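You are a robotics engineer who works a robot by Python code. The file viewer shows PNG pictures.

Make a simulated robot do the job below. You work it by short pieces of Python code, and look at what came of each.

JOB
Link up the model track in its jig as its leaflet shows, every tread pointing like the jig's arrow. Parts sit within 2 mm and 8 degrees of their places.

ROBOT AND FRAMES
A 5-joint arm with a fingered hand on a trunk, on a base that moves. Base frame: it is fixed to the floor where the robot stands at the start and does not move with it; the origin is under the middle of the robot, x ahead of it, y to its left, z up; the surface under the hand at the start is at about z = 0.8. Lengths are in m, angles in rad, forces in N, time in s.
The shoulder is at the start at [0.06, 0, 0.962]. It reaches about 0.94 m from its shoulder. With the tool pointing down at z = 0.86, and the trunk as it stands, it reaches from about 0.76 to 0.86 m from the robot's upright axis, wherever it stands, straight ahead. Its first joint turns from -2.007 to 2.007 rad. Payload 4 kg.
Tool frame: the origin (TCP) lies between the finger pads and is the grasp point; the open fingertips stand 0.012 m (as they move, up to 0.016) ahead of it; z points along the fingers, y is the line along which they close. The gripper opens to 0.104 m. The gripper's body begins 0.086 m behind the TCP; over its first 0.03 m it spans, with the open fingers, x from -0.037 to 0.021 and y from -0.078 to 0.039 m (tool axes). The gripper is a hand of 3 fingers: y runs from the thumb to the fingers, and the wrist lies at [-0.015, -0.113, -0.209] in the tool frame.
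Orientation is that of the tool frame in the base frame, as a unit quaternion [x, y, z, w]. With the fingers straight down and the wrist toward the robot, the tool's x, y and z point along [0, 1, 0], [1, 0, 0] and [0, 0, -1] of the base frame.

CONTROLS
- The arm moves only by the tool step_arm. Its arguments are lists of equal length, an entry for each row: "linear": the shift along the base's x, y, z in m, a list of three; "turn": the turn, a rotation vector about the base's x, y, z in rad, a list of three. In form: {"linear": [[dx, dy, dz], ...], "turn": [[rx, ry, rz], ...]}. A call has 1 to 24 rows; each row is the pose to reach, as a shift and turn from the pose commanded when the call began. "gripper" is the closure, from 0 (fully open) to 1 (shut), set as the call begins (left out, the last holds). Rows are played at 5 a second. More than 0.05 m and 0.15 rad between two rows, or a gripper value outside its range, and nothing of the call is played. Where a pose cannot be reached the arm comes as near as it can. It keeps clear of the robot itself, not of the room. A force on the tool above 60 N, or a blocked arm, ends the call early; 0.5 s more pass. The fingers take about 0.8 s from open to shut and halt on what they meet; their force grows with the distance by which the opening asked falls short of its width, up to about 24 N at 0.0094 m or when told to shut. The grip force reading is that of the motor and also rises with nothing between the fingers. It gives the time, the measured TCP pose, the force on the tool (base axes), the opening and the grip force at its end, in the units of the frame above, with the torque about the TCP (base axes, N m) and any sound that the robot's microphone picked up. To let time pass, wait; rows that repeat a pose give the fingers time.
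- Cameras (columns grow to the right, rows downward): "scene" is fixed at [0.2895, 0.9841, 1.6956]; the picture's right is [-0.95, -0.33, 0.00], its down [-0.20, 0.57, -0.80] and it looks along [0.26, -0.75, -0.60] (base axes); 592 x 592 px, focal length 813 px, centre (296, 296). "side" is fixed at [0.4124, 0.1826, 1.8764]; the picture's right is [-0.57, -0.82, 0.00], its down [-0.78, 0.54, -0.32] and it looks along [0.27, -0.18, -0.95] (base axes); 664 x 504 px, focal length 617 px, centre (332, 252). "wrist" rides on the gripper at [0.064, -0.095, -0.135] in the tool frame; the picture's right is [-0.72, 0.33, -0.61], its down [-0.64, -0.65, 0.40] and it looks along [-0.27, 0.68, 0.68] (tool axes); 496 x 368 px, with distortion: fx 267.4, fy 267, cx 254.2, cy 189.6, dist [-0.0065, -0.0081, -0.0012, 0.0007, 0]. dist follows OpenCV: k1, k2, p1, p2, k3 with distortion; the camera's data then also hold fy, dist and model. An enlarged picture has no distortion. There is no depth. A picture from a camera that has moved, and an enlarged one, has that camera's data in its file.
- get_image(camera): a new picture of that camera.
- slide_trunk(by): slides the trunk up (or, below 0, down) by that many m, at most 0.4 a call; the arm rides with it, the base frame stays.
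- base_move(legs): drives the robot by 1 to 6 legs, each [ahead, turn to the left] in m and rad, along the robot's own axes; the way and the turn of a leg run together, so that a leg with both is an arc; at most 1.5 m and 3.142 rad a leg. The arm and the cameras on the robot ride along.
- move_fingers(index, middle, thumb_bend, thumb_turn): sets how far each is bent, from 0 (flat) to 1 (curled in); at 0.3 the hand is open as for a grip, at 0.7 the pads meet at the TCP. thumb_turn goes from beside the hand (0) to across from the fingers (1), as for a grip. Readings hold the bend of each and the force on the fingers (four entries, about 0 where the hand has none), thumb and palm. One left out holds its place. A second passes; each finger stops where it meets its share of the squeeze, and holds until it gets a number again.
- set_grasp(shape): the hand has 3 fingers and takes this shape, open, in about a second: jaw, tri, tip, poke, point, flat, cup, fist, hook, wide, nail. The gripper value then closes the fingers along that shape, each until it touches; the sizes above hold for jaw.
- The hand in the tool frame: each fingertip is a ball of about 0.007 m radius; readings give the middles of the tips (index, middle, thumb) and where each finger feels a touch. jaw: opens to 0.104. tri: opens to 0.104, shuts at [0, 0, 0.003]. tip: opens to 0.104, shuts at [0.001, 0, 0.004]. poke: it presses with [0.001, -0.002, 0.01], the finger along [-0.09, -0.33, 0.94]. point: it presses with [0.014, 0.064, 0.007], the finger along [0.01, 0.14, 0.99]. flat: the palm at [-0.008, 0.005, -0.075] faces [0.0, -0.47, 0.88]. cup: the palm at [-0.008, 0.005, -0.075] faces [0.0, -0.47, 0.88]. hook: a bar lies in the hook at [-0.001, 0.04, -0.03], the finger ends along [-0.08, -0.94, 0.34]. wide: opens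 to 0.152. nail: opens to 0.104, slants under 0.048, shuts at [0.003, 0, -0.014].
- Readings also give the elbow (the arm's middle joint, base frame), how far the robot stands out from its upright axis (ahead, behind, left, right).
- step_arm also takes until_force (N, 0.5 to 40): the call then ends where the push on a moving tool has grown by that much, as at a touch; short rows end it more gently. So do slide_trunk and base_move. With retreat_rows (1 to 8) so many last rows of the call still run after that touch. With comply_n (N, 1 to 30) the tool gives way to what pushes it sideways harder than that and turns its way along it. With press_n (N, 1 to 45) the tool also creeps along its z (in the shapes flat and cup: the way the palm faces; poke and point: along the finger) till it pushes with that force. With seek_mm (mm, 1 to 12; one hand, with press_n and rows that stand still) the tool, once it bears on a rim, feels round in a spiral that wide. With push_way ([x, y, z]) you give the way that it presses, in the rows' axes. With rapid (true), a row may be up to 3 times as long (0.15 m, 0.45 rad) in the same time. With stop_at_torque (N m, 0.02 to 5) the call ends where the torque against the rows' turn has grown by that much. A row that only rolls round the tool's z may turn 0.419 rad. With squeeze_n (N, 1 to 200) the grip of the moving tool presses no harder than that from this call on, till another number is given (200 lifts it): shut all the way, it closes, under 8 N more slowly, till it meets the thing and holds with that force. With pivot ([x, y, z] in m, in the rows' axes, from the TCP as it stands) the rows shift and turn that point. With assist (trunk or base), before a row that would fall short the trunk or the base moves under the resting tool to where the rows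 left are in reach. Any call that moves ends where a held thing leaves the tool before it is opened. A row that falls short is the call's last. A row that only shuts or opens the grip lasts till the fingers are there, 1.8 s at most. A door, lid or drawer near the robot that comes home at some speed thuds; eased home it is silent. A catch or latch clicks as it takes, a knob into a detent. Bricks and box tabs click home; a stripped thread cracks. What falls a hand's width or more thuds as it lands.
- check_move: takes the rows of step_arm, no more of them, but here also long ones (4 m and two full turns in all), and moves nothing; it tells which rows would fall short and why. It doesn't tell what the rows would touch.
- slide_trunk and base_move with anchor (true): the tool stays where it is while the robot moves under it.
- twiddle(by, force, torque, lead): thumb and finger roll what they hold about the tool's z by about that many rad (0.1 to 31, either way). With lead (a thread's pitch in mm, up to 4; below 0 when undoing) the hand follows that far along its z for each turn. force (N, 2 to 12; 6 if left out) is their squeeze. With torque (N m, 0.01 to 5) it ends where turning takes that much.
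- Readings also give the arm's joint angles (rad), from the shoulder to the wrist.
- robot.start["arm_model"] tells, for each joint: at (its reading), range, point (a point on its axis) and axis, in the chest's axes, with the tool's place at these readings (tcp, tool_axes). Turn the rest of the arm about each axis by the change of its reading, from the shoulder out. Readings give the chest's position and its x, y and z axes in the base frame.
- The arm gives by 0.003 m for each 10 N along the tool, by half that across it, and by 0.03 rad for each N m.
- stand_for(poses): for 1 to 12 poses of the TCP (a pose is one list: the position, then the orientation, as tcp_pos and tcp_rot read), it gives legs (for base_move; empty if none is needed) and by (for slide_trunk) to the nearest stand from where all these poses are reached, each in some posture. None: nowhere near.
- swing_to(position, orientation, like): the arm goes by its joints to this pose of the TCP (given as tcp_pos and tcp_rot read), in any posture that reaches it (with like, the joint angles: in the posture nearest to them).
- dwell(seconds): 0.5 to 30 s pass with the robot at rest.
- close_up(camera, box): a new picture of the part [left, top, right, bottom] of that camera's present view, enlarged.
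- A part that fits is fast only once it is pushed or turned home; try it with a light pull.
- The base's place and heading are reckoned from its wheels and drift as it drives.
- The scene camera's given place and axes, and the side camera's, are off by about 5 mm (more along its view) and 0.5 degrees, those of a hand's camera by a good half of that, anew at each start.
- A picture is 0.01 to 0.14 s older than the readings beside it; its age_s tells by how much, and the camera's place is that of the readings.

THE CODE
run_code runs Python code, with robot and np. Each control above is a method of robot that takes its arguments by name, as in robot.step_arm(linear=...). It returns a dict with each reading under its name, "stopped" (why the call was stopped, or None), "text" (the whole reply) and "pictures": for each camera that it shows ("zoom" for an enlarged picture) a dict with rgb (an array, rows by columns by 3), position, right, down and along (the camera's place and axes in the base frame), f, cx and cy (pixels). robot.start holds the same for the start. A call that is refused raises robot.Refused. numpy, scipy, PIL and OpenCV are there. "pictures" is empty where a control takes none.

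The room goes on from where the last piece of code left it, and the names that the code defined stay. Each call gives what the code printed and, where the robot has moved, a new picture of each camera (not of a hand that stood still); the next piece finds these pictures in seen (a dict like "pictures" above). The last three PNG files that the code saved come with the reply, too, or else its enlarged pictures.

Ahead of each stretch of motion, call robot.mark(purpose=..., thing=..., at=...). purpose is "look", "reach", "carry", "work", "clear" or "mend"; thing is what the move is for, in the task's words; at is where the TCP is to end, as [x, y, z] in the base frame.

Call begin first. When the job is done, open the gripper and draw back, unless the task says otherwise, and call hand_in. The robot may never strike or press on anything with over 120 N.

Request:
begin()

```text
The code runs in /workdir/runs/start0.
clock: 0.0
tcp_pos: [0.4883, -0.2656, 1.02]
tcp_rot: [0.884, 0.468, 0.003, -0.002]
ft_force: [-0.6, 0.3, -0.1]
moment: [0.02, -0.01, -0.03]
grip_width: 0.1034
grasp_force: 0.1
shape: jaw
bend: [0.3, 0.3, 0.3, 0.97]
finger forces: [0.0, 0.1, 0.0, 0.1, 0.0, 0.1]
fingertips: [[0.0067, 0.0578, 0.0039], [-0.0108, 0.06, 0.0043], [-0.0002, -0.0592, 0.0022]]
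joint angles: [0.585, 0.012, 0.0, 1.869, 0.0, 0.616, 0.012]
elbow: [0.0949, -0.0226, 1.2996]
trunk travel left (down, up): [-0.475, 0.515]
robot x, y, heading: [0.0032, 0.0001, -0.0]
stands out: [0.552, 0.286, 0.326, 0.326]
chest position: [-0.0008, 0.0012, 0.9624]
chest axes: [[1.0, 0.0, 0.0], [0.0, 1.0, 0.0], [0.0, 0.0, 1.0]]
at 0 s; pictures: scene, wrist, side
```

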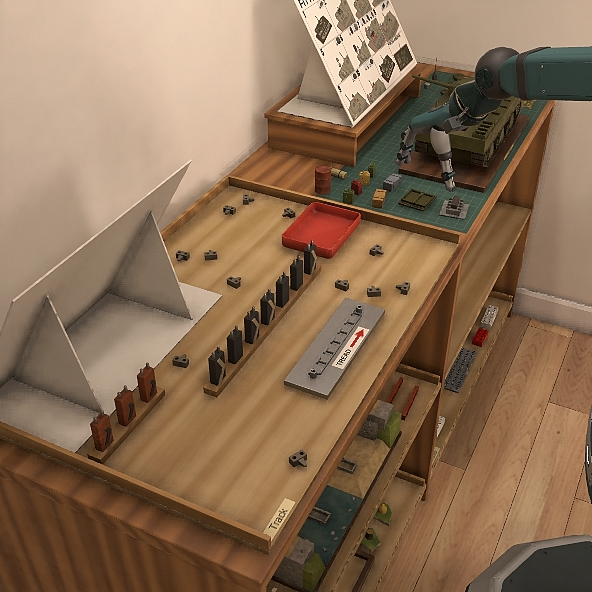

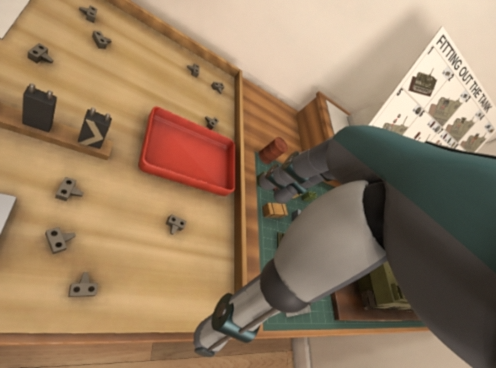

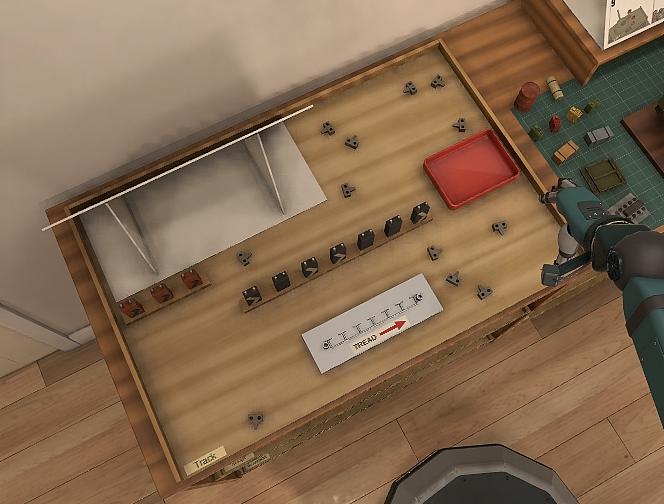

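```python
from PIL import Image
import json
print({k:(v if k!='pictures' else None) for k,v in robot.start.items() if k!='text'})
def cu(cam, box, name):
    r = robot.close_up(camera=cam, box=box)
    p = r['pictures']['zoom']
    Image.fromarray(p['rgb']).save(name)
    print(name, p['rgb'].shape, {k:v for k,v in p.items() if k!='rgb'})
    return p
a=cu('side',[290,260,460,390],'a.png')
b=cu('side',[230,185,450,330],'b.png')
c=cu('scene',[270,280,400,410],'c.png')
```

```text
{'stopped': None, 'clock': 0.0, 'tcp_pos': [0.4883, -0.2656, 1.02], 'tcp_rot': [0.884, 0.468, 0.003, -0.002], 'ft_force': [-0.6, 0.3, -0.1], 'moment': [0.02, -0.01, -0.03], 'grip_width': 0.1034, 'grasp_force': 0.1, 'shape': 'jaw', 'bend': [0.3, 0.3, 0.3, 0.97], 'finger forces': [0.0, 0.1, 0.0, 0.1, 0.0, 0.1], 'fingertips': [[0.0067, 0.0578, 0.0039], [-0.0108, 0.06, 0.0043], [-0.0002, -0.0592, 0.0022]], 'joint angles': [0.585, 0.012, 0.0, 1.869, 0.0, 0.616, 0.012], 'elbow': [0.0949, -0.0226, 1.2996], 'trunk travel left (down, up)': [-0.475, 0.515], 'robot x, y, heading': [0.0032, 0.0001, -0.0], 'stands out': [0.552, 0.286, 0.326, 0.326], 'chest position': [-0.0008, 0.0012, 0.9624], 'chest axes': [[1.0, 0.0, 0.0], [0.0, 1.0, 0.0], [0.0, 0.0, 1.0]], 'pictures': None, 'arm_model': {'at': [0.58399, 0.01152, 0.0, 1.86855, 0.0, 0.61575, 0.01292], 'range': [[-1.95477, 1.95477], [-0.31416, 2.70526], [0.0, 0.0], [0.03491, 2.56563], [0.0, 0.0], [-2.00713, 2.00713], [-3.00197, 3.00197]], 'point': [[0.06, 0.0, -0.0999], [0.06, 0.0, 0.0001], [0.061, -0.0007, 0.1019], [0.0944, -0.0228, 0.339], [0.1941, -0.0887, 0.34], [0.3857, -0.2153, 0.2666], [0.4209, -0.2386, 0.2107]], 'axis': [[0.0, 0.0, -1.0], [0.5514, 0.8342, 0.0], [0.0, 0.0, 0.0], [0.5514, 0.8342, 0.0], [0.0, 0.0, 0.0], [0.5514, 0.8342, 0.0], [0.502, -0.3318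, -0.7987]], 'slides': [False, False, False, False, False, False, False], 'tcp': [0.4891, -0.265, 0.0575], 'tool_axes': [[0.56, 0.8284, 0.0079], [0.8285, -0.56, -0.0001], [0.0043, 0.0066, -1.0]]}}
a.png (504, 664, 3) {'position': array([0.4124, 0.1826, 1.8764]), 'right': array([-0.5694, -0.8221,  0.    ]), 'down': array([-0.7776,  0.5386, -0.3244]), 'along': array([ 0.2666, -0.1847, -0.9459]), 'f': 2393.2, 'cx': 165.3, 'cy': -31.0, 'age_s': 0.112}
b.png (504, 664, 3) {'position': array([0.4124, 0.1826, 1.8764]), 'right': array([-0.5694, -0.8221,  0.    ]), 'down': array([-0.7776,  0.5386, -0.3244]), 'along': array([ 0.2666, -0.1847, -0.9459]), 'f': 1863.1, 'cx': 307.9, 'cy': 235.4, 'age_s': 0.112}
c.png (592, 592, 3) {'position': array([0.2895, 0.9841, 1.6956]), 'right': array([-0.9451, -0.3267,  0.    ]), 'down': array([-0.1966,  0.5686, -0.7987]), 'along': array([ 0.261 , -0.7549, -0.6017]), 'f': 3703.4, 'cx': 118.4, 'cy': 72.9, 'age_s': 0.072}
at 0 s; pictures: a.png, b.png, c.png
```

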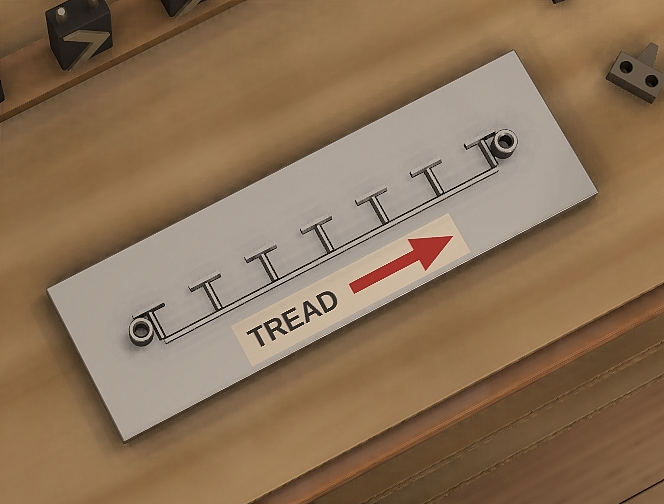

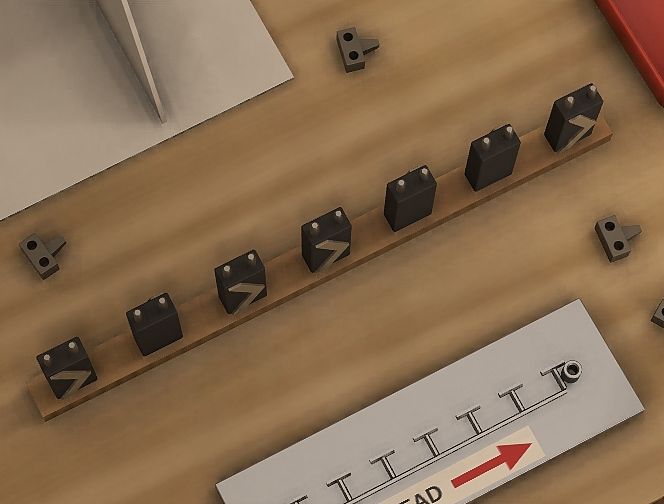

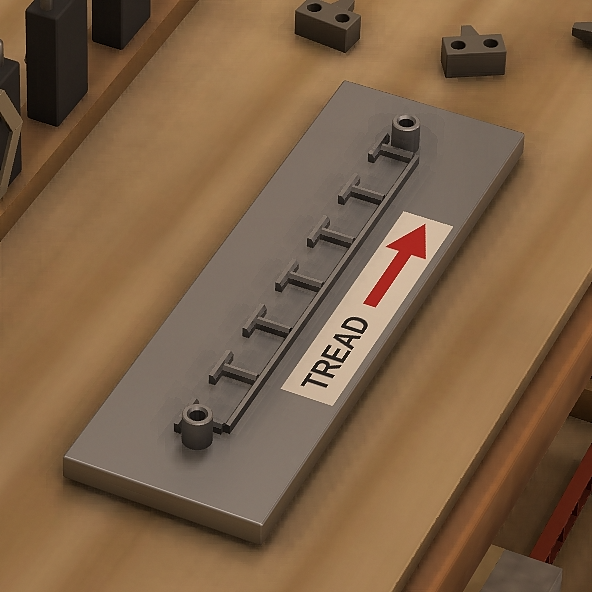

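```python
a=cu('side',[30,70,350,320],'a.png')
b=cu('scene',[0,140,300,480],'b.png')
c=cu('scene',[260,0,450,170],'c.png')
```

```text
a.png (504, 664, 3) {'position': array([0.4124, 0.1826, 1.8764]), 'right': array([-0.5694, -0.8221,  0.    ]), 'down': array([-0.7776,  0.5386, -0.3244]), 'along': array([ 0.2666, -0.1847, -0.9459]), 'f': 1244.5, 'cx': 618.3, 'cy': 366.9, 'age_s': 0.112}
b.png (592, 592, 3) {'position': array([0.2895, 0.9841, 1.6956]), 'right': array([-0.9451, -0.3267,  0.    ]), 'down': array([-0.1966,  0.5686, -0.7987]), 'along': array([ 0.261 , -0.7549, -0.6017]), 'f': 1416.0, 'cx': 515.4, 'cy': 271.6, 'age_s': 0.072}
c.png (592, 592, 3) {'position': array([0.2895, 0.9841, 1.6956]), 'right': array([-0.9451, -0.3267,  0.    ]), 'down': array([-0.1966,  0.5686, -0.7987]), 'along': array([ 0.261 , -0.7549, -0.6017]), 'f': 2533.9, 'cx': 112.2, 'cy': 922.3, 'age_s': 0.072}
at 0 s; pictures: a.png, b.png, c.png
```

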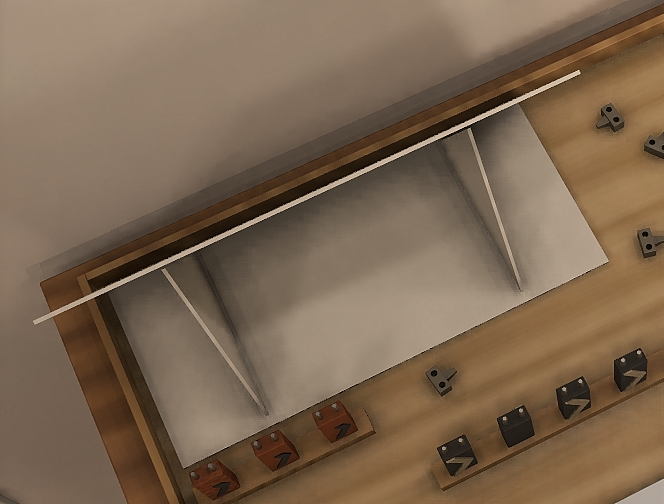

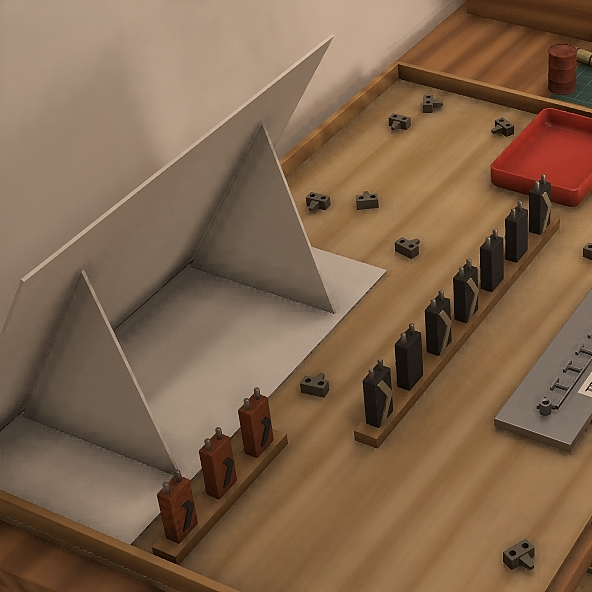

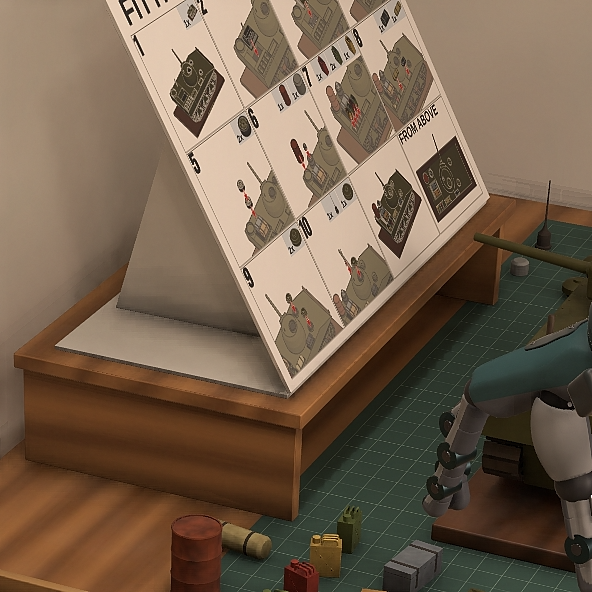

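```python
import cv2
from scipy.spatial.transform import Rotation as Rot
np.set_printoptions(precision=4, suppress=True, linewidth=150)
S=robot.start['pictures']
print({k:{kk:vv for kk,vv in v.items() if kk!='rgb'} for k,v in S.items()})
def ray(p,u,v):
    if 'dist' in p and p.get('dist') is not None:
        K=np.array([[p['f'],0,p['cx']],[0,p.get('fy',p['f']),p['cy']],[0,0,1]])
        x,y=cv2.undistortPoints(np.array([[[u,v]]],float),K,np.array(p['dist'],float))[0,0]
    else:
        x=(u-p['cx'])/p['f']; y=(v-p['cy'])/p['f']
    d=np.array(p['along'])+x*np.array(p['right'])+y*np.array(p['down'])
    return np.array(p['position']), d/np.linalg.norm(d)
def onz(p,u,v,z):
    o,d=ray(p,u,v); return o+d*(z-o[2])/d[2]
def tri(*obs):
    A=np.zeros((3,3));b=np.zeros(3);rs=[]
    for p,u,v in obs:
        o,d=ray(p,u,v);M=np.eye(3)-np.outer(d,d);A+=M;b+=M@o;rs.append((o,M))
    X=np.linalg.solve(A,b)
    return X,[float(np.linalg.norm(M@(X-o))) for o,M in rs]
def proj(p,X):
    X=np.atleast_2d(X)-np.array(p['position'])
    z=X@np.array(p['along']);x=X@np.array(p['right'])/z;y=X@np.array(p['down'])/z
    return np.c_[p['cx']+p['f']*x,p['cy']+p['f']*y]
sd=S['side'];sc=S['scene']
print('board top right',tri((a,579,72),(b,332,36)))
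print('board top left',tri((a,34,322),(b,22,280)))
print('base front right',tri((a,608,262),(b,387,270)))
print('support tip R',tri((a,521,292),(b,334,312)))
print('support top R',tri((a,469,130),(b,263,123)))
print('table back right corner rim',tri((sd,442,39),(sc,230,177)))
print('jig corners',tri((sd,302,334),(sc,284,381)),tri((sd,322,373),(sc,327,395)),tri((sd,422,273),(sc,346,298)),tri((sd,443,310),(sc,385,309)))
print('table front left', tri((sd,180,481),(sc,268,545)))
a=cu('side',[0,0,460,350],'a.png')
b=cu('scene',[100,0,400,300],'b.png')
```

```text
{'scene': {'position': array([0.2895, 0.9841, 1.6956]), 'right': array([-0.9451, -0.3267,  0.    ]), 'down': array([-0.1966,  0.5686, -0.7987]), 'along': array([ 0.261 , -0.7549, -0.6017]), 'f': 813.3, 'cx': 296.0, 'cy': 296.0, 'age_s': 0.072}, 'wrist': {'position': array([ 0.4464, -0.1591,  1.1556]), 'right': array([-0.1363, -0.7824,  0.6077]), 'down': array([-0.8973, -0.1625, -0.4105]), 'along': array([ 0.42  , -0.6012, -0.6798]), 'f': 267.4, 'cx': 254.2, 'cy': 189.6, 'fy': 267.0, 'dist': array([-0.0065, -0.0081, -0.0012,  0.0007,  0.    ]), 'model': 'radial', 'age_s': 0.036}, 'side': {'position': array([0.4124, 0.1826, 1.8764]), 'right': array([-0.5694, -0.8221,  0.    ]), 'down': array([-0.7776,  0.5386, -0.3244]), 'along': array([ 0.2666, -0.1847, -0.9459]), 'f': 617.3, 'cx': 332.0, 'cy': 252.0, 'age_s': 0.112}}
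board top right (array([ 0.8407, -0.0808,  1.0778]), [0.0022819262043362975, 0.002281926204336442])
board top left (array([0.8892, 0.3369, 1.0806]), [0.00170066385827959, 0.001700663858279494])
base front right (array([ 0.7977, -0.0746,  0.8197]), [0.002161570237348918, 0.0021615702373487845])
support tip R (array([0.8184, 0.0083, 0.8213]), [0.0016105800394150245, 0.0016105800394149933])
support top R (array([0.8769, 0.0002, 1.0224]), [0.0018152899763843597, 0.0018152899763843571])
table back right corner rim (array([ 0.9497, -0.4656,  0.8308]), [0.005584129342232631, 0.005584129342232787])
jig corners (array([0.6147, 0.1044, 0.8229]), [0.0011368509119508558, 0.00113685091195066]) (array([0.5405, 0.1139, 0.8244]), [0.00045258630755873314, 0.00045258630755870723]) (array([ 0.5834, -0.1323,  0.8244]), [0.001745056870412641, 0.0017450568704127365]) (array([ 0.5091, -0.1206,  0.827 ]), [0.0012874118991776083, 0.0012874118991777867])
table front left (array([0.5295, 0.3974, 0.8239]), [0.0003243023419121669, 0.00032430234191202056])
a.png (504, 664, 3) {'position': array([0.4124, 0.1826, 1.8764]), 'right': array([-0.5694, -0.8221,  0.    ]), 'down': array([-0.7776,  0.5386, -0.3244]), 'along': array([ 0.2666, -0.1847, -0.9459]), 'f': 888.9, 'cx': 478.1, 'cy': 362.9, 'age_s': 0.112}
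b.png (592, 592, 3) {'position': array([0.2895, 0.9841, 1.6956]), 'right': array([-0.9451, -0.3267,  0.    ]), 'down': array([-0.1966,  0.5686, -0.7987]), 'along': array([ 0.261 , -0.7549, -0.6017]), 'f': 1604.8, 'cx': 386.8, 'cy': 584.1, 'age_s': 0.072}
at 0 s; pictures: a.png, b.png
```

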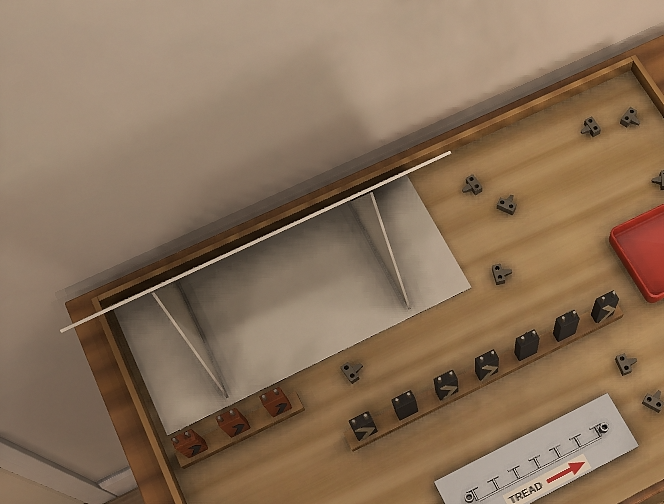

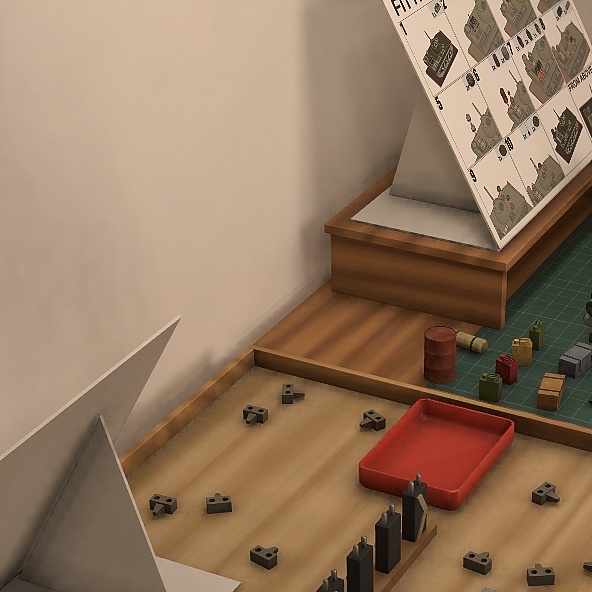

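```python
AM=robot.start['arm_model']
JI=[0,1,3,5,6]
q0=np.array(AM['at'])[JI]; PT=np.array(AM['point'])[JI]; AX=np.array(AM['axis'])[JI]; AX/=np.linalg.norm(AX,axis=1)[:,None]
RNG=np.array(AM['range'])[JI]
R0=np.array(AM['tool_axes']); print(R0, Rot.from_quat(robot.start['tcp_rot']).as_matrix())
R0=Rot.from_matrix(R0.T).as_matrix(); P0=np.array(AM['tcp'])
def fk_chest(q,pts=False):
    R=np.eye(3);t=np.zeros(3);J=[]
    for i in range(5):
        J.append(R@PT[i]+t)
        Ri=Rot.from_rotvec(AX[i]*(q[i]-q0[i])).as_matrix()
        t=R@(PT[i]-Ri@PT[i])+t; R=R@Ri
    if pts: return R@P0+t,R@R0,np.array(J)
    return R@P0+t,R@R0
p,R,J=fk_chest(np.zeros(5),True);print(p,R,J)
A_T=R0.T@AX[4]; print('roll axis in tool',A_T,'wrist in tool',R0.T@(PT[3]-P0),R0.T@(PT[4]-P0))
a=cu('side',[415,205,525,315],'a.png')
b=cu('scene',[325,230,425,330],'b.png')
c=cu('scene',[195,300,295,400],'c.png')
```

```text
[[ 0.56    0.8284  0.0079]
 [ 0.8285 -0.56   -0.0001]
 [ 0.0043  0.0066 -1.    ]] [[ 0.5621  0.827   0.0034]
 [ 0.827  -0.5622  0.0063]
 [ 0.0072 -0.0007 -1.    ]]
[0.0953 0.0151 0.9295] [[-0.     -0.7986  0.6019]
 [ 1.      0.      0.0001]
 [-0.0001  0.6019  0.7986]] [[ 0.06    0.     -0.0999]
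 [ 0.06    0.      0.0001]
 [ 0.0974 -0.0001  0.3395]
 [ 0.0601 -0.      0.6941]
 [ 0.06   -0.      0.7641]]
roll axis in tool [-0.0001  0.6018  0.7986] wrist in tool [-0.0151 -0.1135 -0.2092] [-0.0151 -0.0713 -0.1533]
a.png (504, 664, 3) {'position': array([0.4124, 0.1826, 1.8764]), 'right': array([-0.5694, -0.8221,  0.    ]), 'down': array([-0.7776,  0.5386, -0.3244]), 'along': array([ 0.2666, -0.1847, -0.9459]), 'f': 2828.3, 'cx': -300.3, 'cy': 215.3, 'age_s': 0.112}
b.png (592, 592, 3) {'position': array([0.2895, 0.9841, 1.6956]), 'right': array([-0.9451, -0.3267,  0.    ]), 'down': array([-0.1966,  0.5686, -0.7987]), 'along': array([ 0.261 , -0.7549, -0.6017]), 'f': 4814.5, 'cx': -171.7, 'cy': 390.7, 'age_s': 0.072}
c.png (592, 592, 3) {'position': array([0.2895, 0.9841, 1.6956]), 'right': array([-0.9451, -0.3267,  0.    ]), 'down': array([-0.1966,  0.5686, -0.7987]), 'along': array([ 0.261 , -0.7549, -0.6017]), 'f': 4814.5, 'cx': 597.9, 'cy': -23.7, 'age_s': 0.072}
at 0 s; pictures: a.png, b.png, c.png
```

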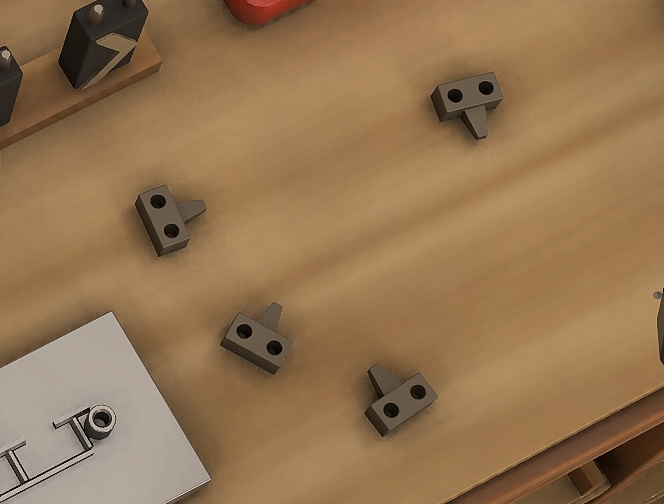

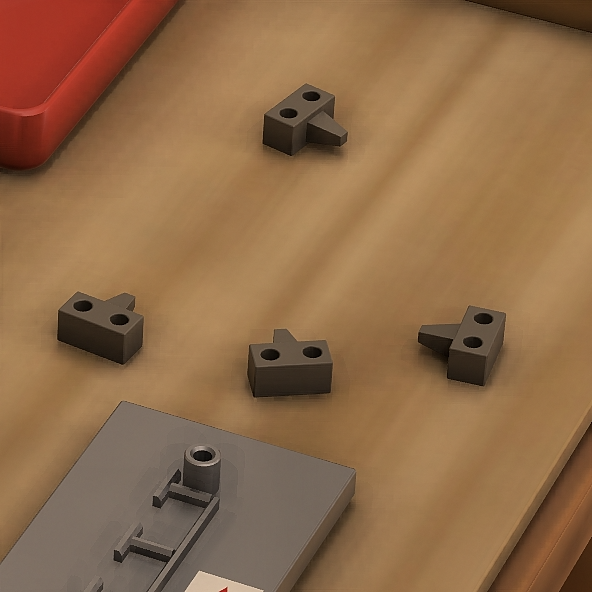

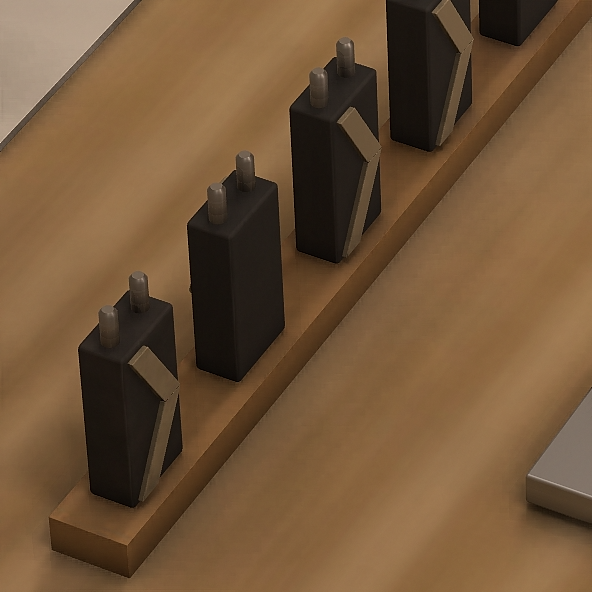

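```python
def rectify(p,O,ex,ey,w,h,res):
    # picture of the plane through O: columns along ex, rows along ey
    uu,vv=np.meshgrid(np.arange(w)*res,np.arange(h)*res)
    X=np.array(O)+uu[...,None]*np.array(ex)+vv[...,None]*np.array(ey)
    q=proj(p,X.reshape(-1,3)).reshape(h,w,2).astype(np.float32)
    return cv2.remap(p['rgb'],q[...,0],q[...,1],cv2.INTER_CUBIC)
CPIX=[(434,252),(453,279),(484,292),(499,228),(348,190),(244,258),(351,143),(327,128),(410,88),(437,81),(460,124),(254,419)]
tiles=[];CZ=[]
for i,(u,v) in enumerate(CPIX):
    p=robot.close_up(camera='side',box=[u-55,v-42,u+55,v+42])['pictures']['zoom'];CZ.append(p)
    X=onz(sd,u,v,0.827)
    im=rectify(p,X+[0.025,0.025,0],[0,-1,0],[-1,0,0],250,250,0.0002).copy()
    cv2.putText(im,f"{i} {X[0]:.3f} {X[1]:.3f}",(3,15),0,0.5,(255,255,255),1)
    tiles.append(im);print(i,X)
Image.fromarray(np.vstack([np.hstack(tiles[k*4:k*4+4]) for k in range(3)])).save('a.png')
b=cu('wrist',[180,100,496,368],'b.png')
c=cu('scene',[380,40,540,200],'c.png')
```

```text
0 [ 0.6038 -0.173   0.827 ]
1 [ 0.5446 -0.1697  0.827 ]
2 [ 0.4949 -0.1997  0.827 ]
3 [ 0.573  -0.2987  0.827 ]
4 [ 0.7915 -0.1163  0.827 ]
5 [0.7886 0.1137 0.827 ]
6 [ 0.8687 -0.1777  0.827 ]
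7 [ 0.9217 -0.1584  0.827 ]
8 [ 0.9022 -0.3443  0.827 ]
9 [ 0.8846 -0.3981  0.827 ]
10 [ 0.7824 -0.375   0.827 ]
11 [0.5425 0.2485 0.827 ]
b.png (369, 496, 3) {'position': array([ 0.4464, -0.1591,  1.1556]), 'right': array([-0.1363, -0.7824,  0.6077]), 'down': array([-0.8973, -0.1625, -0.4105]), 'along': array([ 0.42  , -0.6012, -0.6798]), 'f': 360.3, 'cx': 140.6, 'cy': 121.8, 'age_s': 0.036}
c.png (592, 592, 3) {'position': array([0.2895, 0.9841, 1.6956]), 'right': array([-0.9451, -0.3267,  0.    ]), 'down': array([-0.1966,  0.5686, -0.7987]), 'along': array([ 0.261 , -0.7549, -0.6017]), 'f': 3009.0, 'cx': -310.8, 'cy': 947.2, 'age_s': 0.072}
at 0 s; pictures: a.png, b.png, c.png
```

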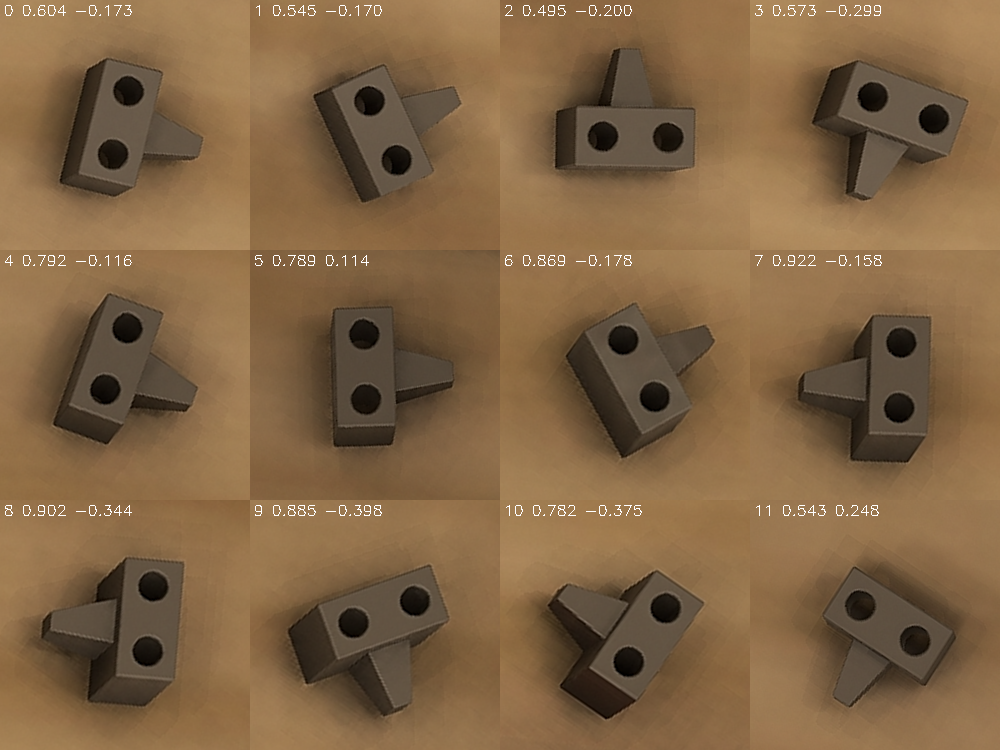

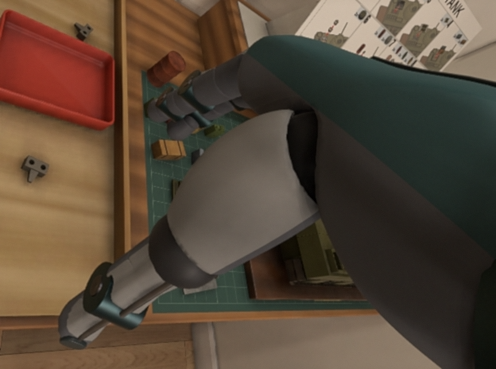

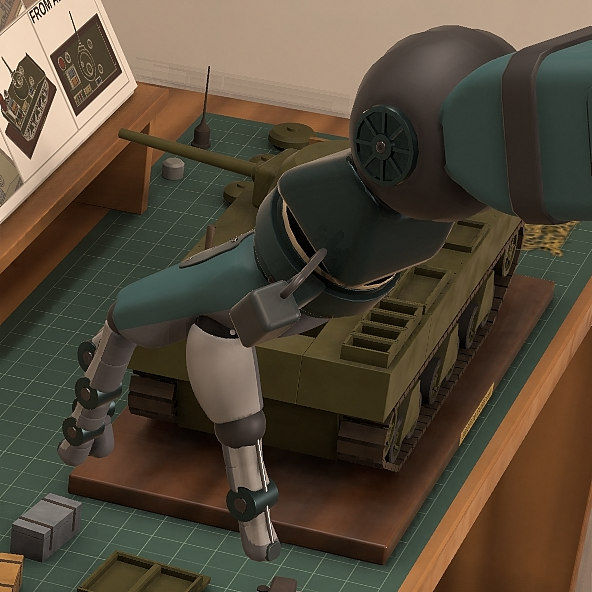

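```python
def grab(cam,box): return robot.close_up(camera=cam,box=box)['pictures']['zoom']
im=rectify(sd,[1.15,0.55,0.815],[0,-1,0],[-1,0,0],1150,850,0.001).copy()
for x in np.arange(0.3,1.16,0.1):
    r=int(round((1.15-x)*1000)); cv2.line(im,(0,r),(1150,r),(0,255,255),1); cv2.putText(im,f"{x:.1f}",(2,r-2),0,0.45,(255,255,255),1)
for y in np.arange(-0.5,0.56,0.1):
    c_=int(round((0.55-y)*1000)); cv2.line(im,(c_,0),(c_,850),(0,255,255),1); cv2.putText(im,f"{y:.1f}",(c_+2,12),0,0.45,(255,255,255),1)
Image.fromarray(im).save('a.png')
b=cu('scene',[240,240,592,592],'b.png')
for z in (0.2,0.25,0.3,0.35):
    print(z,[np.round(onz(sd,u,v,z)[:2],3) for u,v in [(388,500),(400,478),(440,450),(497,445),(550,472)]])
```

```text
b.png (592, 592, 3) {'position': array([0.2895, 0.9841, 1.6956]), 'right': array([-0.9451, -0.3267,  0.    ]), 'down': array([-0.1966,  0.5686, -0.7987]), 'along': array([ 0.261 , -0.7549, -0.6017]), 'f': 1367.7, 'cx': 94.2, 'cy': 94.2, 'age_s': 0.072}
0.2 [array([0.261, 0.116]), array([0.285, 0.06 ]), array([ 0.281, -0.066]), array([ 0.206, -0.195]), array([ 0.078, -0.264])]
0.25 [array([0.265, 0.118]), array([0.289, 0.063]), array([ 0.285, -0.059]), array([ 0.213, -0.184]), array([ 0.088, -0.251])]
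0.3 [array([0.27, 0.12]), array([0.293, 0.067]), array([ 0.289, -0.051]), array([ 0.219, -0.173]), array([ 0.098, -0.238])]
0.35 [array([0.274, 0.122]), array([0.297, 0.071]), array([ 0.293, -0.044]), array([ 0.225, -0.161]), array([ 0.108, -0.224])]
at 0 s; pictures: a.png, b.png
```

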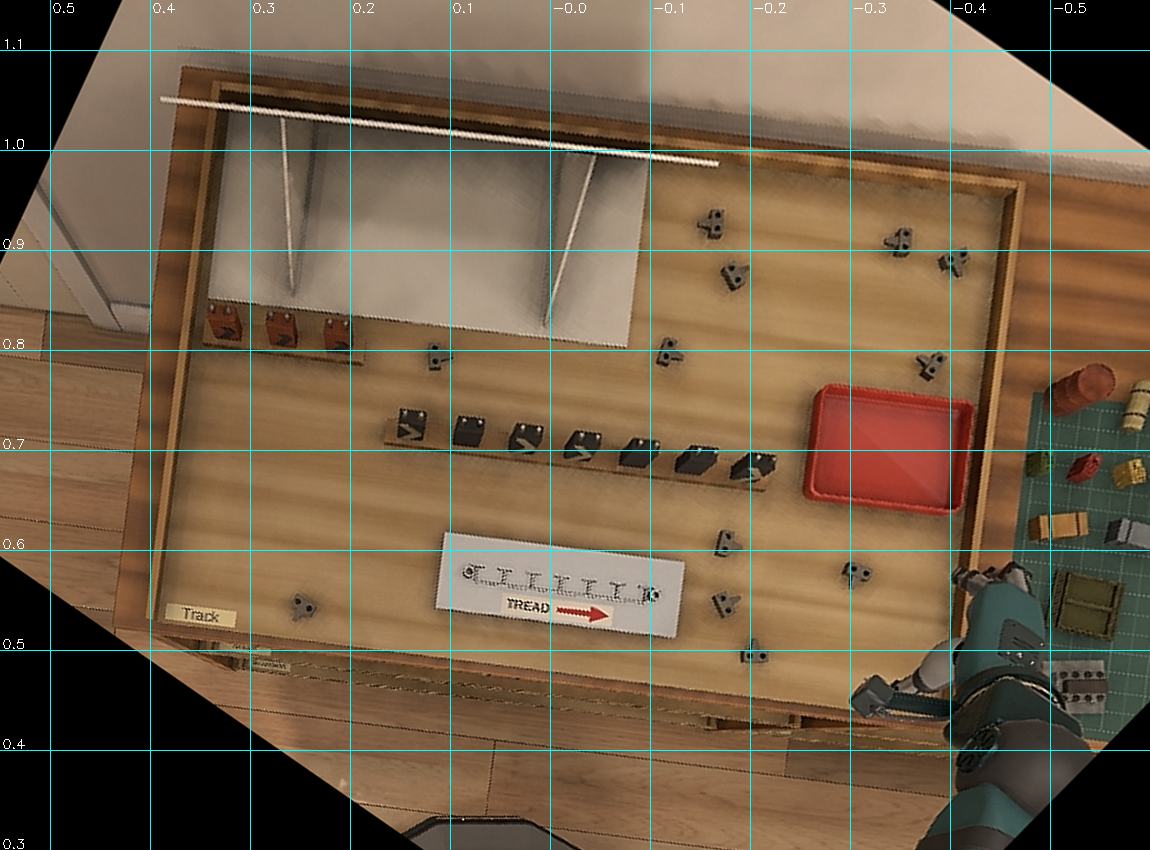

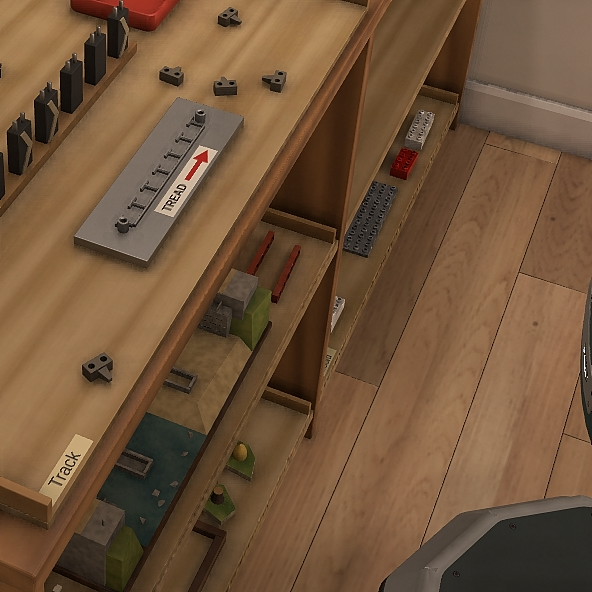

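```python
from scipy.optimize import least_squares, minimize
W0=S['wrist']
Rs=Rot.from_quat(robot.start['tcp_rot']).as_matrix(); ps=np.array(robot.start['tcp_pos'])
CAM_T=Rs.T@(W0['position']-ps); CAM_R=Rs.T@np.c_[W0['right'],W0['down'],W0['along']]
print(CAM_T,CAM_R.T)
def Rz(a): return Rot.from_rotvec([0,0,a]).as_matrix()
def fk(q,ch,pts=False):
    # ch = (x,y,z,heading) of chest
    p,R,J=fk_chest(q,True);Rc=Rz(ch[3]);c=np.array(ch[:3])
    return (Rc@p+c,Rc@R,J@Rc.T+c) if pts else (Rc@p+c,Rc@R)
def wcam(p,R):
    M=R@CAM_R
    return dict(position=p+R@CAM_T,right=M[:,0],down=M[:,1],along=M[:,2],f=267.4,cx=254.2,cy=189.6)
TA=-0.117
eX=np.array([np.cos(TA),np.sin(TA),0]);eY=np.array([-np.sin(TA),np.cos(TA),0]);eZ=np.array([0,0,1.])
LT_R=np.array([0.8407,-0.0808,1.0778]);LT_L=np.array([0.8892,0.3369,1.0806])
Ldown=(eX*np.sin(np.radians(28))-eZ*np.cos(np.radians(28)))
G=np.array([LT_R+(LT_L-LT_R)*s+Ldown*0.297*t for s in np.linspace(0,1,9) for t in np.linspace(0,1,7)])
Ln=np.cross(eY,Ldown);Ln*=np.sign(Ln[2]);print(G[6],Ln)
mask=np.zeros((368,496),np.uint8)
cv2.fillPoly(mask,[np.array([(250,170),(335,120),(496,140),(496,368),(460,368),(385,265),(300,315),(200,362),(188,330),(262,255),(290,210),(260,205)])],1)
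HP=np.array([[0.006,0.066,0.01],[-0.011,0.066,0.01],[0,-0.066,0.01],[0.064,-0.095,-0.135],[0,0.07,-0.05],[-0.015,-0.113,-0.209]])
ch=(0.14,-0.008,1.21,-0.117)
def score(q,verbose=False):
    p,R,J=fk(q,ch,True);c=wcam(p,R);uv=proj(c,G)
    inside=(uv[:,0]>4)&(uv[:,0]<492)&(uv[:,1]>4)&(uv[:,1]<364)&((G-c['position'])@c['along']>0)
    vis=inside.copy()
    for i in np.where(inside)[0]: vis[i]=mask[int(uv[i,1]),int(uv[i,0])]==0
    d=c['position']-G;dist=np.linalg.norm(d,axis=1);res=dist/np.maximum(d@Ln/dist,1e-3)
    H=HP@R.T+p
    wall=(1.055-H@eX).min(); low=H[:,2].min()
    s=(~vis).sum()*0.5+res.mean()+max(0,0.085-wall)*100+max(0,1.15-low)*100
    if verbose: print('vis',vis.sum(),len(G),'res',res.min(),res.max(),'wall',wall,'low',low,'cam',c['position'],'tcp',p)
    return s
rng=np.random.default_rng(0);best=[]
for k in range(12000):
    q=np.array([rng.uniform(-0.55,-0.1),rng.uniform(0.6,1.4),rng.uniform(0.15,1.2),rng.uniform(0.6,1.95),rng.uniform(-2.8,2.8)])
    best.append((score(q),q))
best.sort(key=lambda t:t[0])
for s,q in best[:5]:
    for it in range(1500):
        q2=np.clip(q+rng.normal(size=5)*0.04,RNG[:,0]+0.12,RNG[:,1]-0.08);s2=score(q2)
        if s2<s:s,q=s2,q2
    print(s,q);score(q,True)
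```

```text
[ 0.0655 -0.0946 -0.1351] [[-0.7193  0.3267 -0.6131]
 [-0.6417 -0.6504  0.4064]
 [-0.266   0.6858  0.6774]]
[ 0.9792 -0.0971  0.8156] [ 0.8769 -0.1031  0.4695]
1.0703132937397863 [-0.3118  1.0615  0.3528  1.7303  1.8292]
vis 63 63 res 0.45279078444392507 1.89743647385916 wall 0.15052460017356495 low 1.151920102952198 cam [0.9283 0.1369 1.3642] tcp [0.8628 0.1466 1.1996]
1.1246428328493019 [-0.3328  0.9215  0.6121  1.5349  1.9973]
vis 63 63 res 0.4794600613148028 1.979934447658181 wall 0.15826595331573234 low 1.1535543273303244 cam [0.9204 0.1364 1.3718] tcp [0.8695 0.1583 1.2033]
1.083524744615842 [-0.3321  0.9994  0.4762  1.6317  1.9652]
vis 63 63 res 0.45868719554608933 1.9259649468128348 wall 0.15254016853133712 low 1.1500805430699952 cam [0.9266 0.14   1.3654] tcp [0.8687 0.1586 1.1987]
1.0597557854542228 [-0.3273  1.1404  0.2014  1.7831  1.9351]
vis 63 63 res 0.4518842463715668 1.8817728315719242 wall 0.14785021851541214 low 1.1514988625900031 cam [0.9313 0.14   1.3654] tcp [0.8702 0.1563 1.1996]
1.067819934206813 [-0.359   1.1531  0.1741  1.7473  2.2673]
vis 63 63 res 0.4603802310389595 1.8770250738939165 wall 0.14771464601691064 low 1.152597341435226 cam [0.9308 0.1355 1.3703] tcp [0.8853 0.172  1.2028]
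at 0 s; pictures: none, as the robot has not moved
```

```python
def show(r,keys=('clock','stopped','tcp_pos','tcp_rot','ft_force','joint angles','robot x, y, heading','chest position','fingertips','finger forces','bend')):
    print({k:r.get(k) for k in keys})
robot.mark(purpose='look',thing='leaflet',at=[0.865,0.155,1.20])
r=robot.slide_trunk(by=0.25);show(r)
r=robot.base_move(legs=[[0.14,-0.117]]);show(r);print(r['text'])
```

```text
{'clock': 3.7, 'stopped': None, 'tcp_pos': [0.4889, -0.2637, 1.2691], 'tcp_rot': [0.883, 0.469, 0.003, -0.002], 'ft_force': [-0.5, -0.3, 0.6], 'joint angles': [0.583, 0.01, 0.0, 1.869, 0.0, 0.616, 0.014], 'robot x, y, heading': [0.0032, 0.0001, -0.0], 'chest position': [0.0, 0.0005, 1.2113], 'fingertips': [[0.0067, 0.0578, 0.0039], [-0.0108, 0.06, 0.0043], [-0.0002, -0.0592, 0.0022]], 'finger forces': [0.0, 0.0, 0.1, 0.1, 0.0, 0.0], 'bend': [0.3, 0.3, 0.3, 0.97]}
{'clock': 5.7, 'stopped': None, 'tcp_pos': [0.593, -0.3285, 1.2704], 'tcp_rot': [0.909, 0.416, 0.003, -0.002], 'ft_force': [-0.4, -0.4, 1.0], 'joint angles': [0.583, 0.012, 0.0, 1.868, 0.0, 0.616, 0.014], 'robot x, y, heading': [0.1338, -0.0078, -0.118], 'chest position': [0.1371, -0.0082, 1.2113], 'fingertips': [[0.0067, 0.0578, 0.0039], [-0.0108, 0.06, 0.0043], [-0.0002, -0.0592, 0.0022]], 'finger forces': [0.0, 0.0, 0.0, 0.0, 0.1, 0.0], 'bend': [0.3, 0.3, 0.3, 0.97]}
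clock: 5.7
tcp_pos: [0.593, -0.3285, 1.2704]
tcp_rot: [0.909, 0.416, 0.003, -0.002]
ft_force: [-0.4, -0.4, 1.0]
moment: [0.0, 0.0, -0.01]
grip_width: 0.1034
grasp_force: 0.1
shape: jaw
bend: [0.3, 0.3, 0.3, 0.97]
finger forces: [0.0, 0.0, 0.0, 0.0, 0.1, 0.0]
fingertips: [[0.0067, 0.0578, 0.0039], [-0.0108, 0.06, 0.0043], [-0.0002, -0.0592, 0.0022]]
joint angles: [0.583, 0.012, 0.0, 1.868, 0.0, 0.616, 0.014]
elbow: [0.229, -0.0413, 1.5488]
trunk travel left (down, up): [-0.725, 0.265]
robot x, y, heading: [0.1338, -0.0078, -0.118]
stands out: [0.553, 0.286, 0.326, 0.326]
chest position: [0.1371, -0.0082, 1.2113]
chest axes: [[0.9931, -0.1172, -0.0003], [0.1172, 0.9931, 0.0], [0.0003, 0.0, 1.0]]
at 6 s; pictures: scene, wrist, side
```

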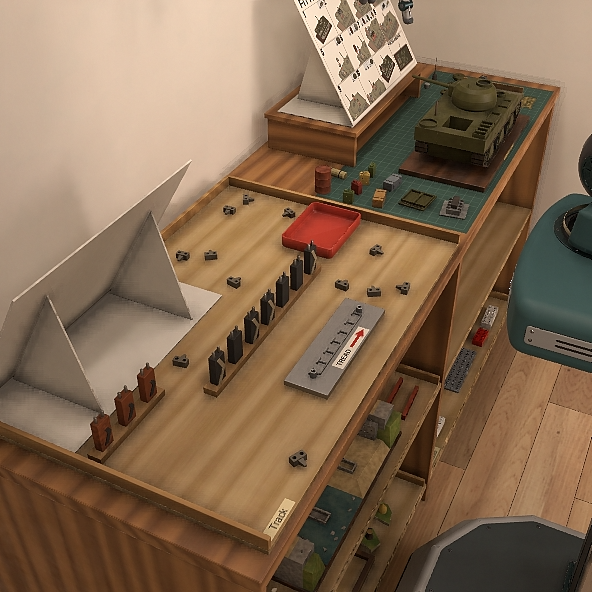

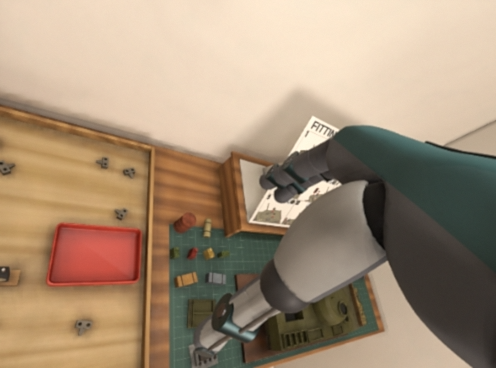

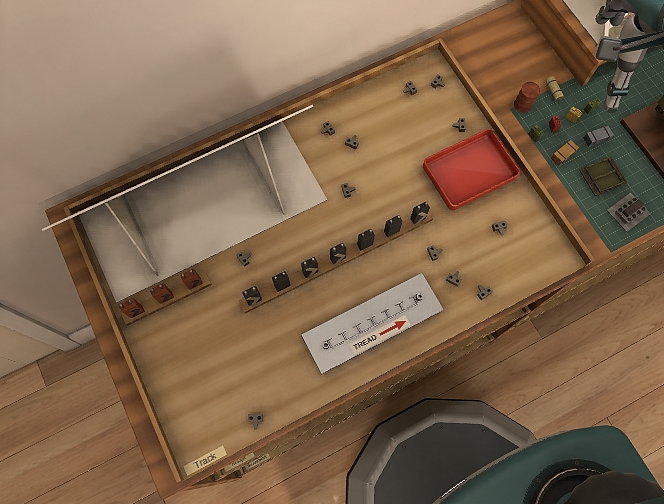

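```python
def getq(r): return np.array(r['joint angles'])[JI]
CH=[0.137,-0.008,1.2113,-0.1176]
def rows_from(poses,p0,R0_):
    lin=[(p-p0).tolist() for p,R in poses]; turn=[Rot.from_matrix(R@R0_.T).as_rotvec().tolist() for p,R in poses]
    return lin,turn
def jpath(qs,ch,dl=0.047,da=0.14):
    # evenly spaced rows along straight joint-space legs
    dense=[qs[0]]
    for qa,qb in zip(qs[:-1],qs[1:]):
        dense+= [qa+(qb-qa)*s for s in np.linspace(0,1,81)[1:]]
    P=[fk(q,ch) for q in dense]
    ds=[max(np.linalg.norm(b[0]-a[0])/dl,Rot.from_matrix(b[1]@a[1].T).magnitude()/da) for a,b in zip(P[:-1],P[1:])]
    s=np.r_[0,np.cumsum(ds)];n=max(1,int(np.ceil(s[-1])));D=np.array(dense)
    return [np.array([np.interp(t,s,D[:,j]) for j in range(5)]) for t in np.linspace(0,s[-1],n+1)[1:]]
qn=getq(r);qL=np.array([-0.33,1.0,0.476,1.63,1.9]);score(qL,True)
path=jpath([qn,qL],CH);print(len(path))
P=[fk(q,CH) for q in path]
print([round((HP@R.T+p)[:,2].min(),3) for p,R in P])
p0,R0_=fk(qn,CH)
lin,turn=rows_from(P,p0,R0_)
print(robot.check_move(linear=lin,turn=turn)['text'])
```

```text
vis 63 63 res 0.46079519654230444 1.945879318806279 wall 0.15362069149166835 low 1.1497999818605817 cam [0.926  0.144  1.3652] tcp [0.8674 0.1585 1.1984]
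13
[np.float64(1.257), np.float64(1.255), np.float64(1.25), np.float64(1.245), np.float64(1.238), np.float64(1.23), np.float64(1.221), np.float64(1.211), np.float64(1.2), np.float64(1.188), np.float64(1.176), np.float64(1.164), np.float64(1.151)]
every row is in reach
fingertips at the last pose, as now bent (base frame): [[0.866, 0.113, 1.163], [0.85, 0.115, 1.161], [0.869, 0.206, 1.235]]
at 6 s; pictures: scene, wrist, side
```

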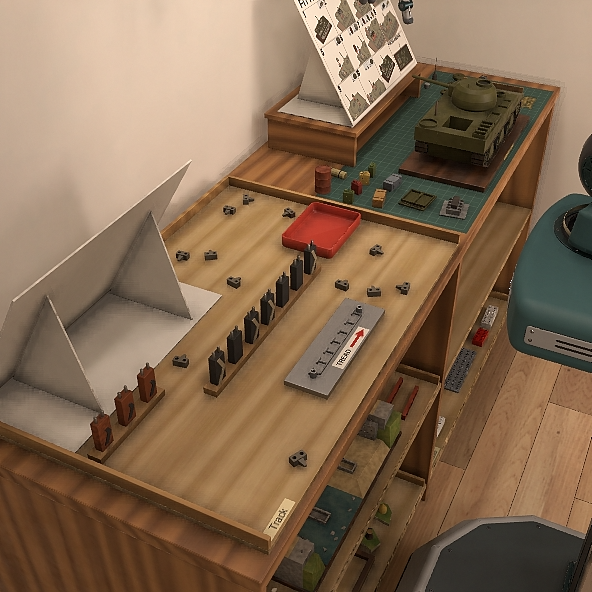

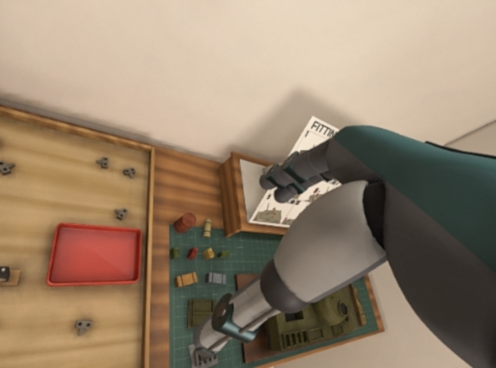

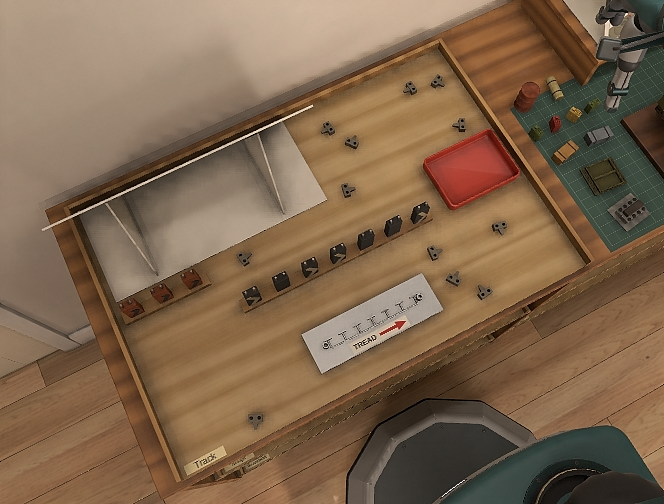

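```python
def zoom_at(cam,X,zf=6.0):
    base=S[cam];h,w=base['rgb'].shape[:2]
    u,v=proj(base,X)[0];bw,bh=w/zf,h/zf
    l=int(round(np.clip(u-bw/2,0,w-bw)));t=int(round(np.clip(v-bh/2,0,h-bh)))
    return grab(cam,[l,t,min(w,l+int(round(bw))),min(h,t+int(round(bh)))])
CPOS=[onz(sd,u,v,0.827) for u,v in CPIX]
REF={}
for i,X in enumerate(CPOS):
    for cam in ('side','scene'): REF[(cam,'c',i)]=zoom_at(cam,X)
for i,y in enumerate((0.06,-0.01,-0.08)):
    for cam in ('side','scene'): REF[(cam,'j',i)]=zoom_at(cam,[0.565+0.125*y,y,0.825])
for i in range(7):
    y=0.14-0.055*i
    for cam in ('side','scene'): REF[(cam,'l',i)]=zoom_at(cam,[0.70+0.125*y,y,0.85])
for i in range(3):
    y=0.21+0.055*i
    for cam in ('side','scene'): REF[(cam,'r',i)]=zoom_at(cam,[0.78+0.125*y,y,0.85])
robot.mark(purpose='look',thing='leaflet',at=P[-1][0].tolist())
r=robot.step_arm(linear=lin,turn=turn);show(r)
w=robot.get_image(camera='wrist')['pictures']['wrist']
Image.fromarray(w['rgb']).resize((992,736)).save('a.png')
```

```text
{'clock': 8.8, 'stopped': None, 'tcp_pos': [0.862, 0.1572, 1.2013], 'tcp_rot': [0.945, -0.051, 0.034, -0.321], 'ft_force': [0.3, -0.1, -0.2], 'joint angles': [-0.33, 0.983, 0.0, 0.508, 0.0, 1.618, 1.902], 'robot x, y, heading': [0.1337, -0.0078, -0.118], 'chest position': [0.1362, -0.0089, 1.2112], 'fingertips': [[0.0067, 0.0578, 0.0039], [-0.0108, 0.06, 0.0043], [-0.0002, -0.0592, 0.0022]], 'finger forces': [0.1, 0.1, 0.0, 0.0, 0.0, 0.1], 'bend': [0.3, 0.3, 0.3, 0.97]}
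at 9 s; pictures: scene, wrist, side, a.png
```

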